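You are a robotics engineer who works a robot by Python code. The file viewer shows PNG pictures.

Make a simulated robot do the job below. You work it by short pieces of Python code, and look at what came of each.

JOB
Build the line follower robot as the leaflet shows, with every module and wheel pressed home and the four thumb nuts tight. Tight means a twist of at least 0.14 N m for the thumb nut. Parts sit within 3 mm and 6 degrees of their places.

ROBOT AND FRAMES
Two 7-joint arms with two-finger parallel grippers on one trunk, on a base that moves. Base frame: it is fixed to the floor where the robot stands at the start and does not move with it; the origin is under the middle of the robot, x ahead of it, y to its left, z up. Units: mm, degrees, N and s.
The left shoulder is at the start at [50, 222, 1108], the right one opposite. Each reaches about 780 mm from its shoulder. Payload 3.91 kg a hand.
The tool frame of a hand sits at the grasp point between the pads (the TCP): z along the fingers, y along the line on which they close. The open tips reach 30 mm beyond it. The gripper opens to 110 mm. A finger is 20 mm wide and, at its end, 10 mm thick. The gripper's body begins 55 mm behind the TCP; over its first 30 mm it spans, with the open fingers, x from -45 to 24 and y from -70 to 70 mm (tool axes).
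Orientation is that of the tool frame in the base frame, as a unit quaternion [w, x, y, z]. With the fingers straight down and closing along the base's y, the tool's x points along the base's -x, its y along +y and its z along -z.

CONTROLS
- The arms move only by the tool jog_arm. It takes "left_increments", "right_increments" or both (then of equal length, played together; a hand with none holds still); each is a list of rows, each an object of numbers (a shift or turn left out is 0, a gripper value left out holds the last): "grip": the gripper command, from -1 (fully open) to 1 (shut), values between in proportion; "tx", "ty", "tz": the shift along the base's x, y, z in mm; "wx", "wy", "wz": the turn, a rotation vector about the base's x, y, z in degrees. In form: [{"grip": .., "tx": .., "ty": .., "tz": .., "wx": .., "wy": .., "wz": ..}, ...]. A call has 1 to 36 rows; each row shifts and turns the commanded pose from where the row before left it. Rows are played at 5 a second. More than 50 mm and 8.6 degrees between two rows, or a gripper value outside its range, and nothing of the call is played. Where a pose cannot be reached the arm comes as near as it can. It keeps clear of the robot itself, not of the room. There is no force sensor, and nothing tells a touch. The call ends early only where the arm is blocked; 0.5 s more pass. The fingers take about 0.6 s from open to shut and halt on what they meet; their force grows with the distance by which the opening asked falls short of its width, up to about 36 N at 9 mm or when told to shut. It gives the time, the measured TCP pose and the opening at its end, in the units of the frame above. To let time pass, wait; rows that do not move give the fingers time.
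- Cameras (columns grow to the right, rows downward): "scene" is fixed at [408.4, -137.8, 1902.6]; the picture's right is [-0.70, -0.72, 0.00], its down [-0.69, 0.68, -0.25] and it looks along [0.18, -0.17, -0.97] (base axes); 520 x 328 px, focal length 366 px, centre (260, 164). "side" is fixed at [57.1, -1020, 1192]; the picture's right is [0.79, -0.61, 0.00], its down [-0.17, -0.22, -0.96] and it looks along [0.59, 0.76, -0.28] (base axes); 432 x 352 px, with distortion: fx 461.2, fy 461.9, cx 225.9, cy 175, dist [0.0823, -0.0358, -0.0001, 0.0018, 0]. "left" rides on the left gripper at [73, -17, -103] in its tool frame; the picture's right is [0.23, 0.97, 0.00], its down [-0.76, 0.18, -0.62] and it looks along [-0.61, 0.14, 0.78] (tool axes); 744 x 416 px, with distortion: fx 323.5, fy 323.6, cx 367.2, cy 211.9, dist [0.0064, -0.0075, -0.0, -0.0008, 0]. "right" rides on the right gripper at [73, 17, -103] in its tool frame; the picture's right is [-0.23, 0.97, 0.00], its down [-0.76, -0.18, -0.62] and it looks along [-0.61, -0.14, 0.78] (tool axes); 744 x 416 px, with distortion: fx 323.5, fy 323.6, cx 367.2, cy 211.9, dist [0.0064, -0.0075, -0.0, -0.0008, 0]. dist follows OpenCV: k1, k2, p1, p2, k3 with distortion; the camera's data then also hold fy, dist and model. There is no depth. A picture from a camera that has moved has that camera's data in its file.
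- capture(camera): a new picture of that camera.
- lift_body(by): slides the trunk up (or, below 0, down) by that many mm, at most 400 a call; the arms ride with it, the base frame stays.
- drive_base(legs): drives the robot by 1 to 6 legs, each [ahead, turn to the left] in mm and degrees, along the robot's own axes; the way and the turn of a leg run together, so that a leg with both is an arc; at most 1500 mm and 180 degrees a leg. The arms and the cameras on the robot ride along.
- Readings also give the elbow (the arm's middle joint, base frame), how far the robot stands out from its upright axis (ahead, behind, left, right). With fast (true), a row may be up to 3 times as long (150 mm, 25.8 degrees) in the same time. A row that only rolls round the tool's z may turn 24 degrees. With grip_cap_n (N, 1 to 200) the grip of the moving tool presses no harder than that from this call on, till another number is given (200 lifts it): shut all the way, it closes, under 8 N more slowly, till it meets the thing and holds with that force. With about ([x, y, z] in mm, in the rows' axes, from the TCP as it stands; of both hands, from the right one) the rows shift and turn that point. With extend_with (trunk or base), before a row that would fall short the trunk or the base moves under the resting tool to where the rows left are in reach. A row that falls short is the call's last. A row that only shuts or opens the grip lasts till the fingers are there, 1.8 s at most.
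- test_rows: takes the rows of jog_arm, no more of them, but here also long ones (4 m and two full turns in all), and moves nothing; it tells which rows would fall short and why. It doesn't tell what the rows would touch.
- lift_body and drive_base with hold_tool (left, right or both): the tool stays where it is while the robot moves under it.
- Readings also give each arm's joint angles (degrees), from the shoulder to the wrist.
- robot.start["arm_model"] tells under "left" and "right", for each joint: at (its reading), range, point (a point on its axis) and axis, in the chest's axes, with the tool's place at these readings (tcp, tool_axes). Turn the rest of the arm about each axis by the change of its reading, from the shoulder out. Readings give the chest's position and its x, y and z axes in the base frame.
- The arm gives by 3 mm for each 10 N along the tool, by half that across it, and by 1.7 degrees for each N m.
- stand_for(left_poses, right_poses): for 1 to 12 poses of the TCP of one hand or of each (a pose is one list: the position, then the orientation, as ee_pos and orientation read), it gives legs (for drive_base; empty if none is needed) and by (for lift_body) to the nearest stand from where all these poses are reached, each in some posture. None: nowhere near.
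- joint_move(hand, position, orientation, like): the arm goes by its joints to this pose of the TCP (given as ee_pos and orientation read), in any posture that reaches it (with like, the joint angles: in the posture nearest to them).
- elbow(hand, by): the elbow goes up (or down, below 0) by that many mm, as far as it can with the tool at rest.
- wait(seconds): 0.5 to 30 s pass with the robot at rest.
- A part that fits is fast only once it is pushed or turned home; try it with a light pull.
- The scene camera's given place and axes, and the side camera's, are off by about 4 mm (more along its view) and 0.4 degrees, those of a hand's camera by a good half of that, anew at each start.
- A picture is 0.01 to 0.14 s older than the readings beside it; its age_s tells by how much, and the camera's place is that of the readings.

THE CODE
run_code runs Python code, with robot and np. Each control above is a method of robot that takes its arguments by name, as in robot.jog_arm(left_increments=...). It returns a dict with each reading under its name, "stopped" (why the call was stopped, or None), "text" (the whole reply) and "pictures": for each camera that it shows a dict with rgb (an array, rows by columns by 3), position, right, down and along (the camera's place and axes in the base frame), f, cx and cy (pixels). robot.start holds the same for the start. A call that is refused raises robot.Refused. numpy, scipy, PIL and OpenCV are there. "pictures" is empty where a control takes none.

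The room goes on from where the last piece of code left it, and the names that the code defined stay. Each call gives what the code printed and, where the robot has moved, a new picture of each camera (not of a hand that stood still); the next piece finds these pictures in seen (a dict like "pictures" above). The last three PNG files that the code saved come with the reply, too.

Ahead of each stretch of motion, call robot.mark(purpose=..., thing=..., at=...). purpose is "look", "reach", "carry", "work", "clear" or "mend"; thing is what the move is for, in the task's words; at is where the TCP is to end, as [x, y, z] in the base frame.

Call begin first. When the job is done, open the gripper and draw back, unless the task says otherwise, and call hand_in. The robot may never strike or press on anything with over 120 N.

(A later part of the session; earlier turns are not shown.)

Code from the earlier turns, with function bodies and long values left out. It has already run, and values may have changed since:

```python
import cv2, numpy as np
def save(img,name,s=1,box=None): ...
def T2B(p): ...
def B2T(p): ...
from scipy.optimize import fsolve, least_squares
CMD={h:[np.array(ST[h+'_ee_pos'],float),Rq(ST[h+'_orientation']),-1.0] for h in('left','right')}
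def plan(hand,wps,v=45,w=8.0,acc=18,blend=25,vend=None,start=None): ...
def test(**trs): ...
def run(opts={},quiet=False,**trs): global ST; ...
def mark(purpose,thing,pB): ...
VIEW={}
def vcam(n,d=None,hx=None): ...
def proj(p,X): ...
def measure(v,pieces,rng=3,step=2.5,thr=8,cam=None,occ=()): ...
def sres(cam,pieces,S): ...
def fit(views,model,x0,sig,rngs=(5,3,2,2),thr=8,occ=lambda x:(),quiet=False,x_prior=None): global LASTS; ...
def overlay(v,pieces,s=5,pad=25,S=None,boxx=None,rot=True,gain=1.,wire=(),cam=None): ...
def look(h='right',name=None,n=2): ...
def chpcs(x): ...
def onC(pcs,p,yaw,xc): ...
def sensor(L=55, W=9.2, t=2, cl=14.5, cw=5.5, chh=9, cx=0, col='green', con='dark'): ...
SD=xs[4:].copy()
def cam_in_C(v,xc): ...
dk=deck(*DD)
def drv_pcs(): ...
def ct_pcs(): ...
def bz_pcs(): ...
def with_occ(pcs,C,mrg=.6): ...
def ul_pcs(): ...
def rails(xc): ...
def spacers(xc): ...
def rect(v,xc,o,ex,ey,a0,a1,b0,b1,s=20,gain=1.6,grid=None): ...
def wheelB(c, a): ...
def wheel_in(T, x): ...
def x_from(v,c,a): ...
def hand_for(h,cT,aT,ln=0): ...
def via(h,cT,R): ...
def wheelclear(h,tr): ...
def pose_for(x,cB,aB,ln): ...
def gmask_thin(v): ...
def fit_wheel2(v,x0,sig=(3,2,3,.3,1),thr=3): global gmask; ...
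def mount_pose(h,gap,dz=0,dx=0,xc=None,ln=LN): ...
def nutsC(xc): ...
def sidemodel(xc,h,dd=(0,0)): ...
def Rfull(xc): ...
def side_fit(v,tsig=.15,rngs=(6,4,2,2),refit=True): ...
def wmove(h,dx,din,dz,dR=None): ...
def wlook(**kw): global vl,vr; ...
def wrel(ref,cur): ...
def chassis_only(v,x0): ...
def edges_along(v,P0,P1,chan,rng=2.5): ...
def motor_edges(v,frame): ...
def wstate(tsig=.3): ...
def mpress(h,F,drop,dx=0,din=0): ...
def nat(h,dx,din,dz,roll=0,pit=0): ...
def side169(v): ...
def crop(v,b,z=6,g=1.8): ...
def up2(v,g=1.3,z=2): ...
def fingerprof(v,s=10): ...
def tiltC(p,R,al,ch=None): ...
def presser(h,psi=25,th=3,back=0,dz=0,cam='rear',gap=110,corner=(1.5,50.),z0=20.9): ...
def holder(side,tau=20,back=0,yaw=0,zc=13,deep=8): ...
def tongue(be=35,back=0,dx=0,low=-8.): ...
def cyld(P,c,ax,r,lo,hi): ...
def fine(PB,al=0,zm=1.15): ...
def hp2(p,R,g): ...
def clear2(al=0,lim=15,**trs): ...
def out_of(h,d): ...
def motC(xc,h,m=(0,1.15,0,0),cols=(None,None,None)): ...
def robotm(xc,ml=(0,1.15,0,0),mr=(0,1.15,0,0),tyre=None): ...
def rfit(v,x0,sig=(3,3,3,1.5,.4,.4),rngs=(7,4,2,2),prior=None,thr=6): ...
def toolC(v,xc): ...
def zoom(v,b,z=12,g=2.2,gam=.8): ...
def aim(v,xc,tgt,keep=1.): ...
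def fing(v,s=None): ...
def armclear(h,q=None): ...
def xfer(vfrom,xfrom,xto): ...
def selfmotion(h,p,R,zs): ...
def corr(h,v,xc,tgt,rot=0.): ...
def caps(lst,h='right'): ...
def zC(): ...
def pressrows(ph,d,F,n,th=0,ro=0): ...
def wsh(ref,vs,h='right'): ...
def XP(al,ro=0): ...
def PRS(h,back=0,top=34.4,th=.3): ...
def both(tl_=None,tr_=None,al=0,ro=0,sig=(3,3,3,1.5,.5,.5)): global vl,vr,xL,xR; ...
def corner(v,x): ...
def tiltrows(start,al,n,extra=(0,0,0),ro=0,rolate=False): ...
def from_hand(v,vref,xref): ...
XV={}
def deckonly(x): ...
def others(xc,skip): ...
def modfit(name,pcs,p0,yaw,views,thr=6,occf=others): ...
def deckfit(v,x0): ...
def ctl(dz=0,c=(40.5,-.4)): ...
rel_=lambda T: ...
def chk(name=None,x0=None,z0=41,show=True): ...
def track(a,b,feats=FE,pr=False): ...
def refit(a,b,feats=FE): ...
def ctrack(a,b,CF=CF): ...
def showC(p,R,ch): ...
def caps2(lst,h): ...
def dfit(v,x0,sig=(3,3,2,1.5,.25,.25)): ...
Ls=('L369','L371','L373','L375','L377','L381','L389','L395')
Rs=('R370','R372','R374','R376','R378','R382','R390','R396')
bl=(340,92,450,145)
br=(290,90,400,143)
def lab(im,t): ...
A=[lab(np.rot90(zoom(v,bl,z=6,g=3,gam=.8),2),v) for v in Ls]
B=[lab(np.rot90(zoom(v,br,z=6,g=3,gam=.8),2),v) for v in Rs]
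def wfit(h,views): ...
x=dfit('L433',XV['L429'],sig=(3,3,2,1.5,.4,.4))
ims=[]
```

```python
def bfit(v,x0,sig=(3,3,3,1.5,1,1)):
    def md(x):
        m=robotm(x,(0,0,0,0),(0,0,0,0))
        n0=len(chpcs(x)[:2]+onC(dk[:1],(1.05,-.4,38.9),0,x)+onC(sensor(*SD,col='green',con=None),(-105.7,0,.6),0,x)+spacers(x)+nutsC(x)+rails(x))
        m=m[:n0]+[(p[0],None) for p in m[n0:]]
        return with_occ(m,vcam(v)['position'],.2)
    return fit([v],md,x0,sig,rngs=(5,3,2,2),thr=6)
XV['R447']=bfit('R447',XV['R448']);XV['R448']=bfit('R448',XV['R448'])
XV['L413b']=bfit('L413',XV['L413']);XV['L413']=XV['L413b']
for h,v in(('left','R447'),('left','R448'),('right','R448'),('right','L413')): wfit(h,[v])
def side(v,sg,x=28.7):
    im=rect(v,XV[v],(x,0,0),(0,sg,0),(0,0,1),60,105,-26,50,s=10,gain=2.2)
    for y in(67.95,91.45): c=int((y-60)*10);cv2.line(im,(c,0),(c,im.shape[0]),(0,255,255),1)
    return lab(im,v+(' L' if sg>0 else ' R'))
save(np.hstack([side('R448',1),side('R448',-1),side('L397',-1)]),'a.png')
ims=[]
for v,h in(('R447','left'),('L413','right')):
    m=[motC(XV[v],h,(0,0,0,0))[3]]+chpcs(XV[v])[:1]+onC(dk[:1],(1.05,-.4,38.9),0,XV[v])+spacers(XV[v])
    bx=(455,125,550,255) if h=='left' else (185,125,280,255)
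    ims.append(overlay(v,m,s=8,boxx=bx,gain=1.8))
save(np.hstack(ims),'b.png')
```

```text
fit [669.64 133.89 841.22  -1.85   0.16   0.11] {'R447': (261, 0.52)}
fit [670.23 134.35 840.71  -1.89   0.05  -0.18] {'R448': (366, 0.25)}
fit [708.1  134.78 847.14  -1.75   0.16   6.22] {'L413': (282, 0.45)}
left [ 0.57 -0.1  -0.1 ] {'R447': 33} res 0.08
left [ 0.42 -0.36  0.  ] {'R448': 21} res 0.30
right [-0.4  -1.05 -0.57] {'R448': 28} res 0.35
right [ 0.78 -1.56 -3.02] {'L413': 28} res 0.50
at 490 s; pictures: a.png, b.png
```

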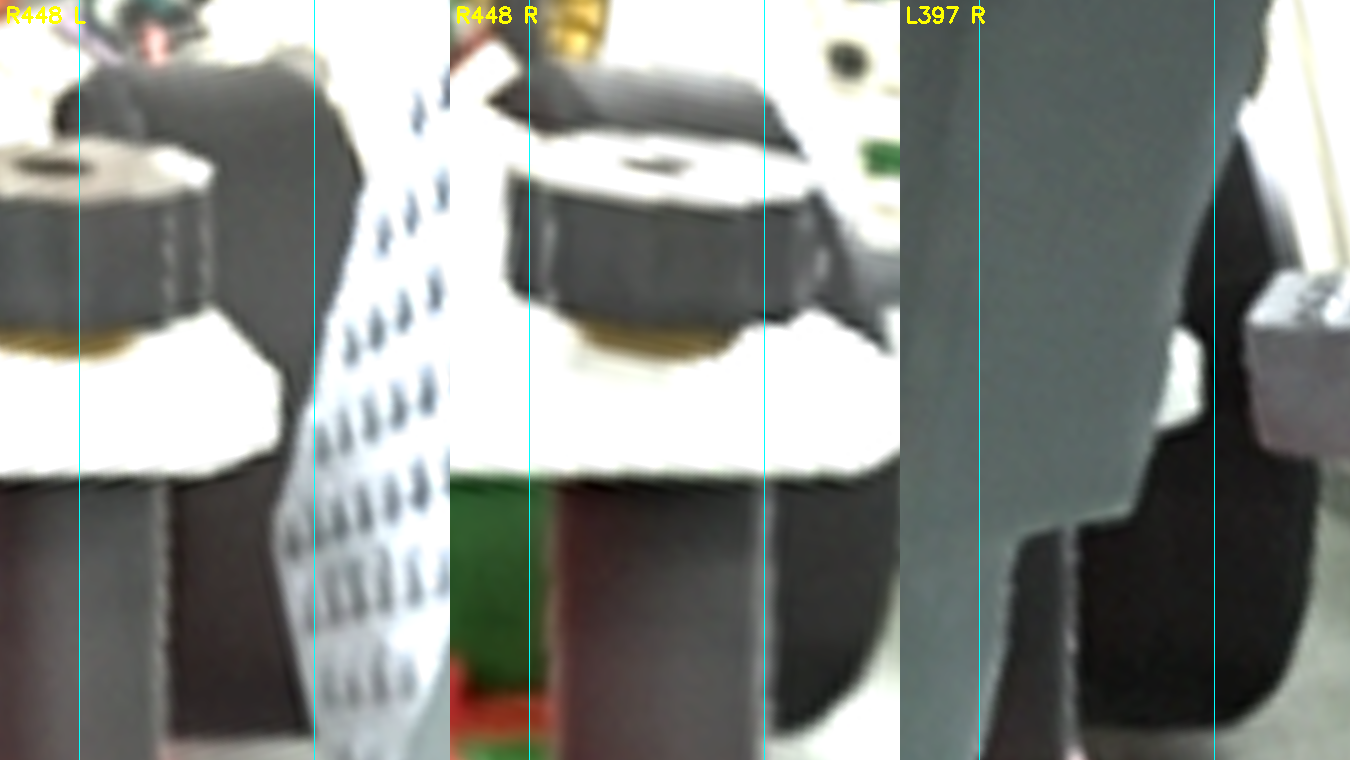

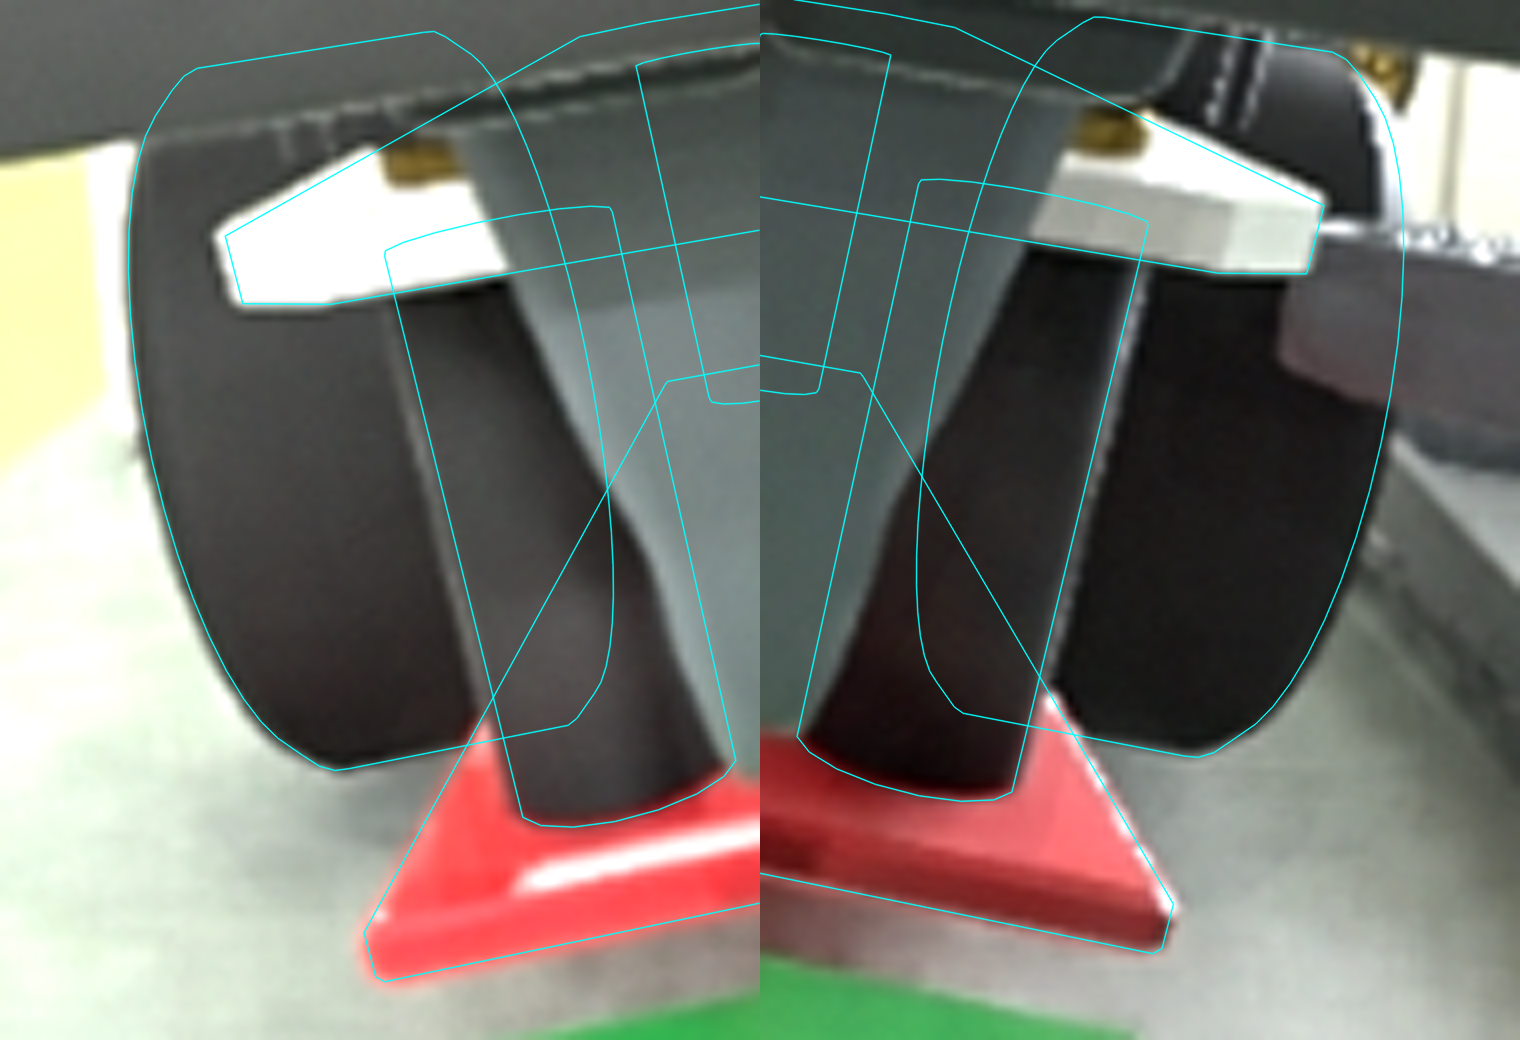

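```python
pl,Rl,_=CMD['left'];pr,Rr,_=CMD['right']
pL=T2B(B2T(pl)+np.array([-50,55,70.]));pR=T2B(B2T(pr)+np.array([-50,-25,70.]))
tl=plan('left',[(pL,Rl,-1.)],v=30,acc=12);trr=plan('right',[(pR,Rr,-1.)],v=30,acc=12)
print(test(left=tl,right=trr)['text'][:300]);clear2(0,lim=30,left=tl,right=trr)
ok='every row' in test(left=tl,right=trr)['text']
if ok:
    mark('clear','line follower robot',pR)
    run(left=tl,right=trr)
    vl=look('left',n=3);vr=look('right',n=3);vd=look('side',n=3);vs=look('scene',n=3)
    save(np.rot90(VIEW[vr]['rgb'],2).copy(),'a.png',2);save(np.rot90(VIEW[vl]['rgb'],2).copy(),'b.png',2)
    save(np.hstack([VIEW['sc']['rgb'],VIEW[vs]['rgb']]),'c.png',1.5)
```

```text
every row is in reach
6 rows {'rF deck': (26.0, 0), 'rF mods': (28.8, 0), 'rF nuts': (28.9, 0), 'hands': (102.4, 5)}
left T [ 665.13  194.46 1047.8 ] read-cmd [-1.2   3.96  0.42] rot [-0.22  0.08 -0.1 ] gap 110.0 q [102.7, 21.5, -87.1, 61.6, 101.0, -107.2, 126.2]
right T [498.06 112.89 966.9 ] read-cmd [-0.8   1.   -0.63] rot [0.16 0.11 0.09] gap 109.6 q [83.3, -4.6, -85.0, 111.7, 49.0, -115.5, 111.0]
at 492 s; pictures: scene, right, left, side, a.png, b.png, c.png
```

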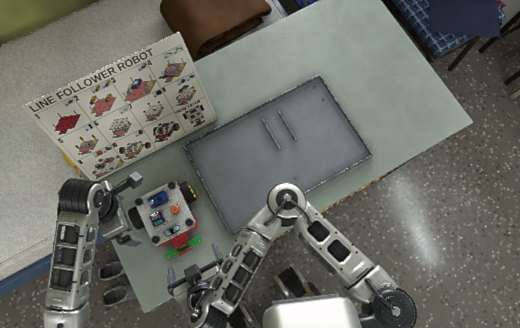

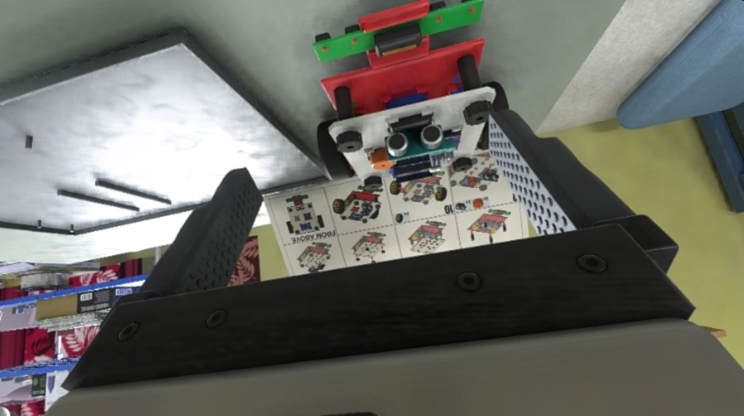

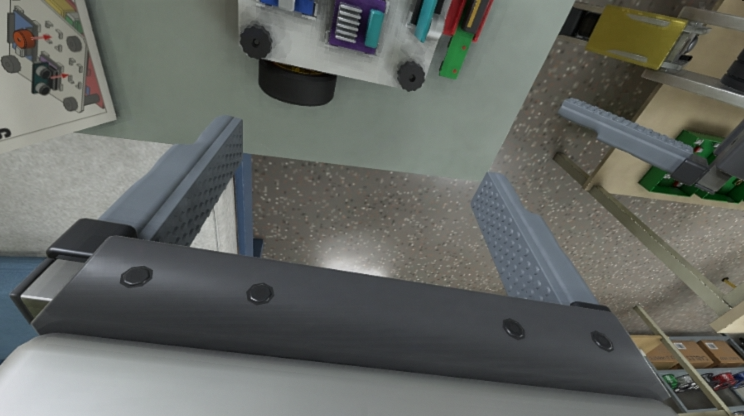

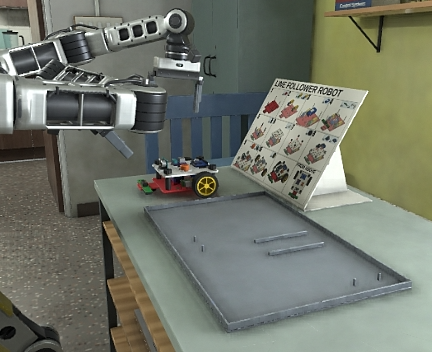

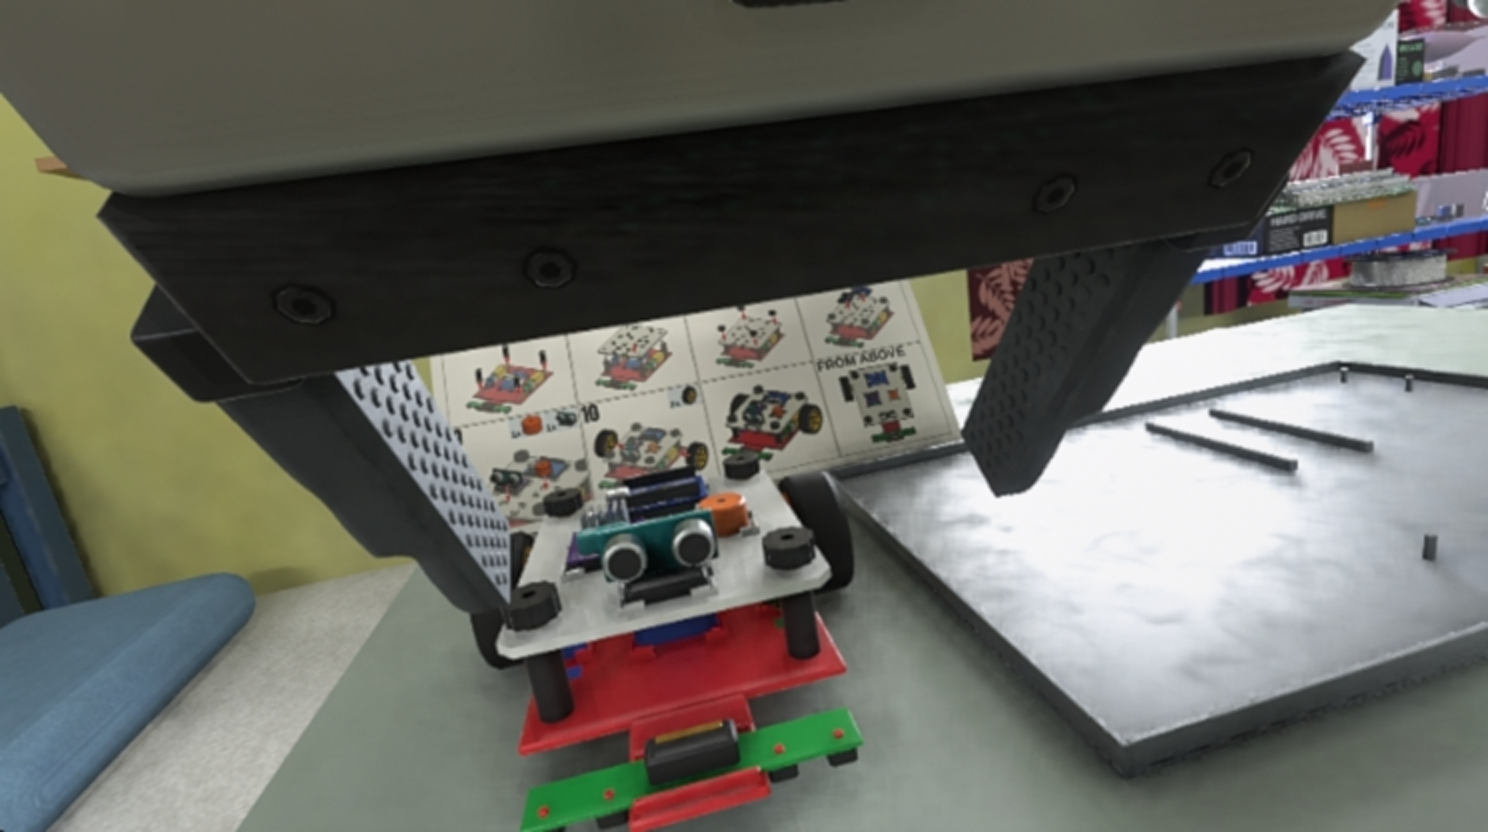

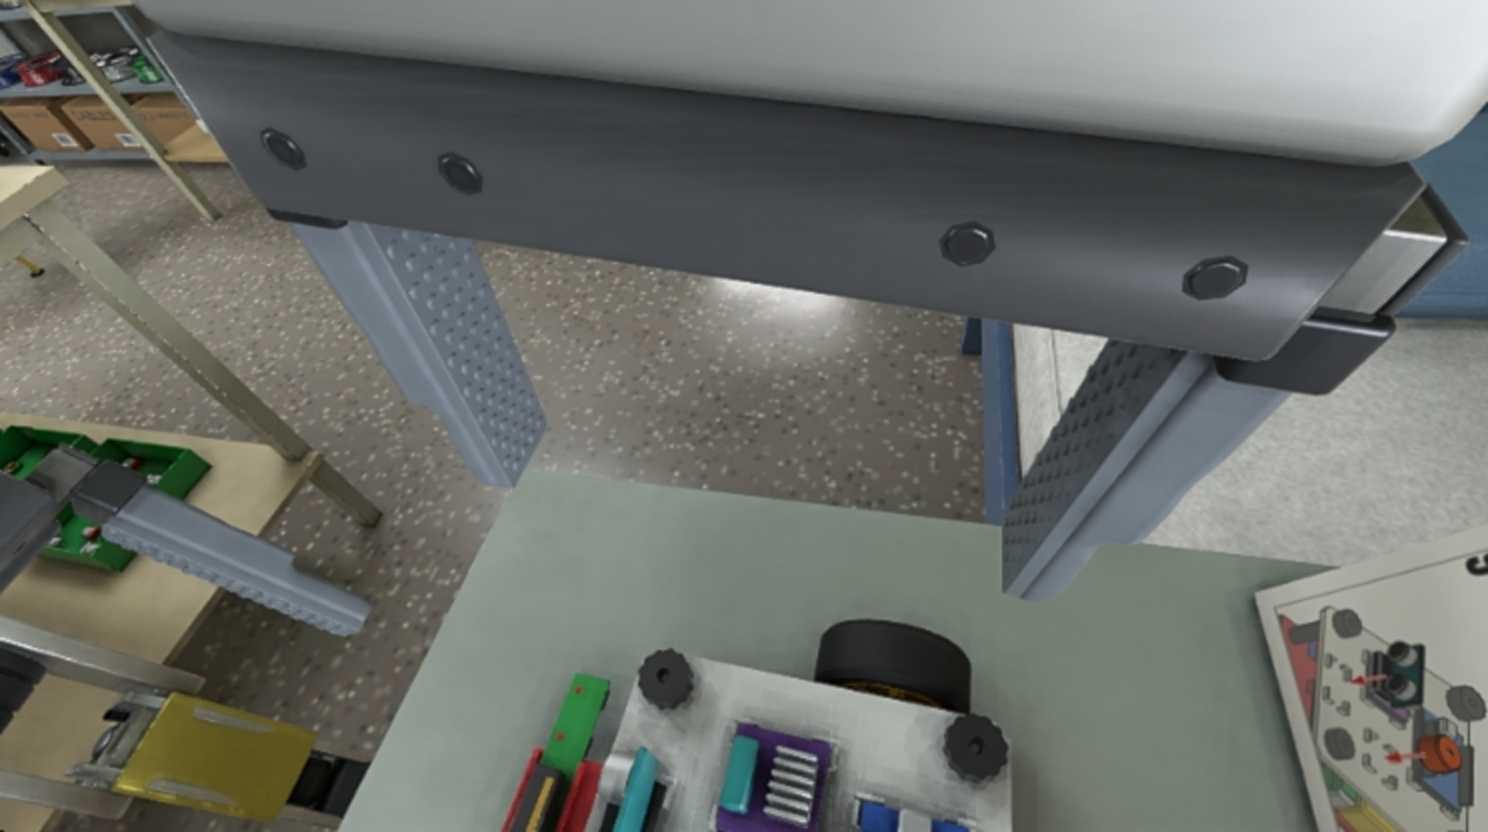

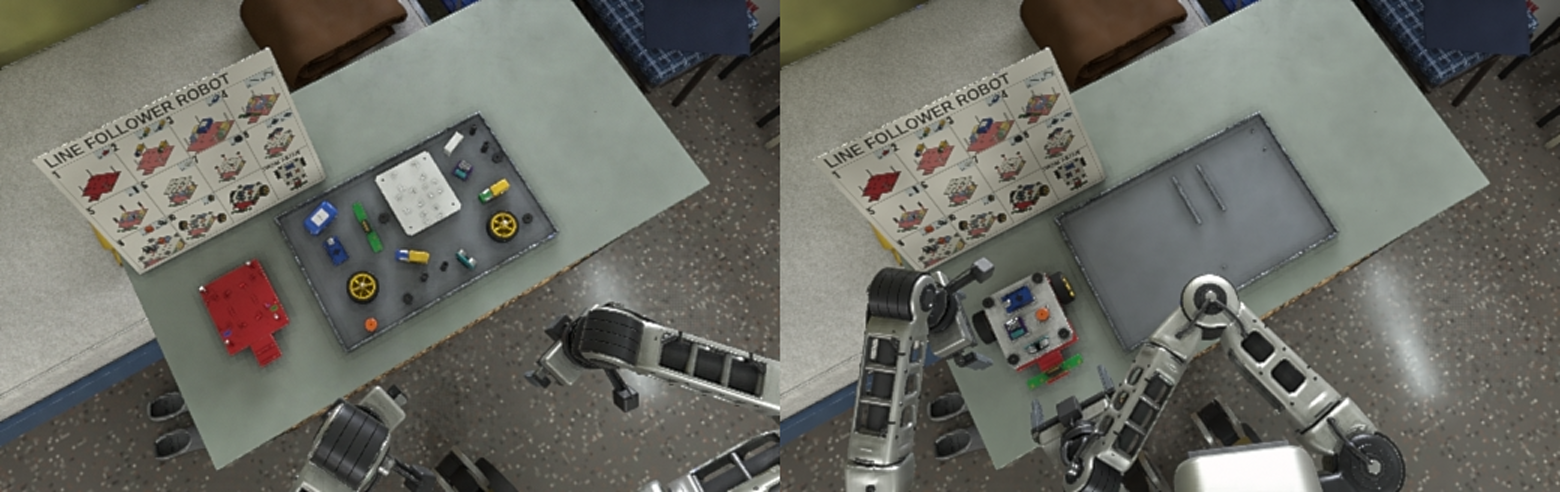

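```python
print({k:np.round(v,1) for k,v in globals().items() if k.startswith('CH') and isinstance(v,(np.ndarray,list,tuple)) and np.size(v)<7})
x=rfit(vr,XV['R448'],sig=(3,3,3,1.5,.3,.3));XV[vr]=x
xl=dfit(vl,XV['R448']);XV[vl]=xl
for nm,pc,c,y in(('ctrl',ct_pcs(),(40.4,-.5,40),90),('driver',drv_pcs(),(-7.9,23.6,39.5),0),('buzz',bz_pcs(),(-8,-30.4,39.5),0),('ultra',ul_pcs(),(-55.9,-.4,39.5),0)):
    try: modfit(nm,pc,c,y,[vl,vr])
    except Exception as e: print(nm,e)
save(np.rot90(zoom(vr,(300,0,520,200),z=6,g=1.6,gam=.8),2).copy(),'a.png')
```

```text
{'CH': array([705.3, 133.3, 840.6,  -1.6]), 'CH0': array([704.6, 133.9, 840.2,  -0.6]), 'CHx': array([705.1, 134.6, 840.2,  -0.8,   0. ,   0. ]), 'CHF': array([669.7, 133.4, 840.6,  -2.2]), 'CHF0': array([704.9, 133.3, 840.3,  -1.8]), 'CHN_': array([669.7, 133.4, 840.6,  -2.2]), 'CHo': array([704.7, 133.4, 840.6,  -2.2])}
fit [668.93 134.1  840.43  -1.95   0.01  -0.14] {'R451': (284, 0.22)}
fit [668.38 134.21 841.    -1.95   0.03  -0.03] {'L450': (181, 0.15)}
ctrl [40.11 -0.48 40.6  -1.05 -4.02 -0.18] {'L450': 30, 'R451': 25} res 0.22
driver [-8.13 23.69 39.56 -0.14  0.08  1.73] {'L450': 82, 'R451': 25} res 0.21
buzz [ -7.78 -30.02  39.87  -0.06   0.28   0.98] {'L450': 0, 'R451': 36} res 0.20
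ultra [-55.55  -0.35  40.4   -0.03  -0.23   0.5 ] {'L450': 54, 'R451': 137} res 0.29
at 492 s; pictures: a.png
```

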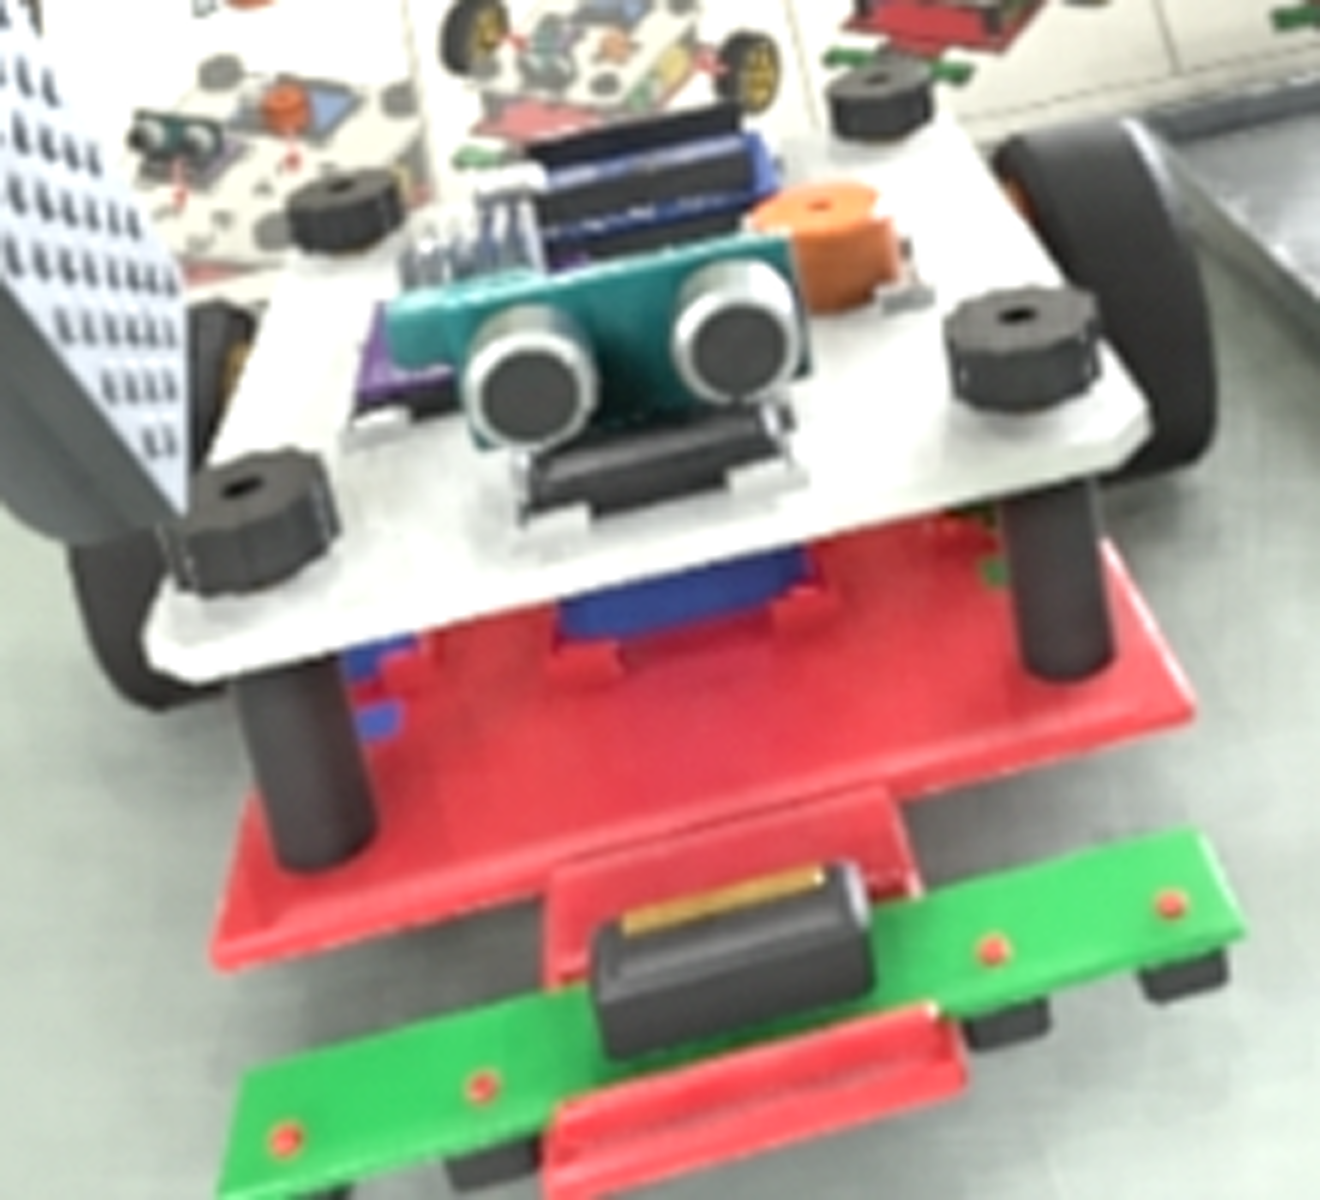

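Request:
hand_in()

```text
Handed in.
```

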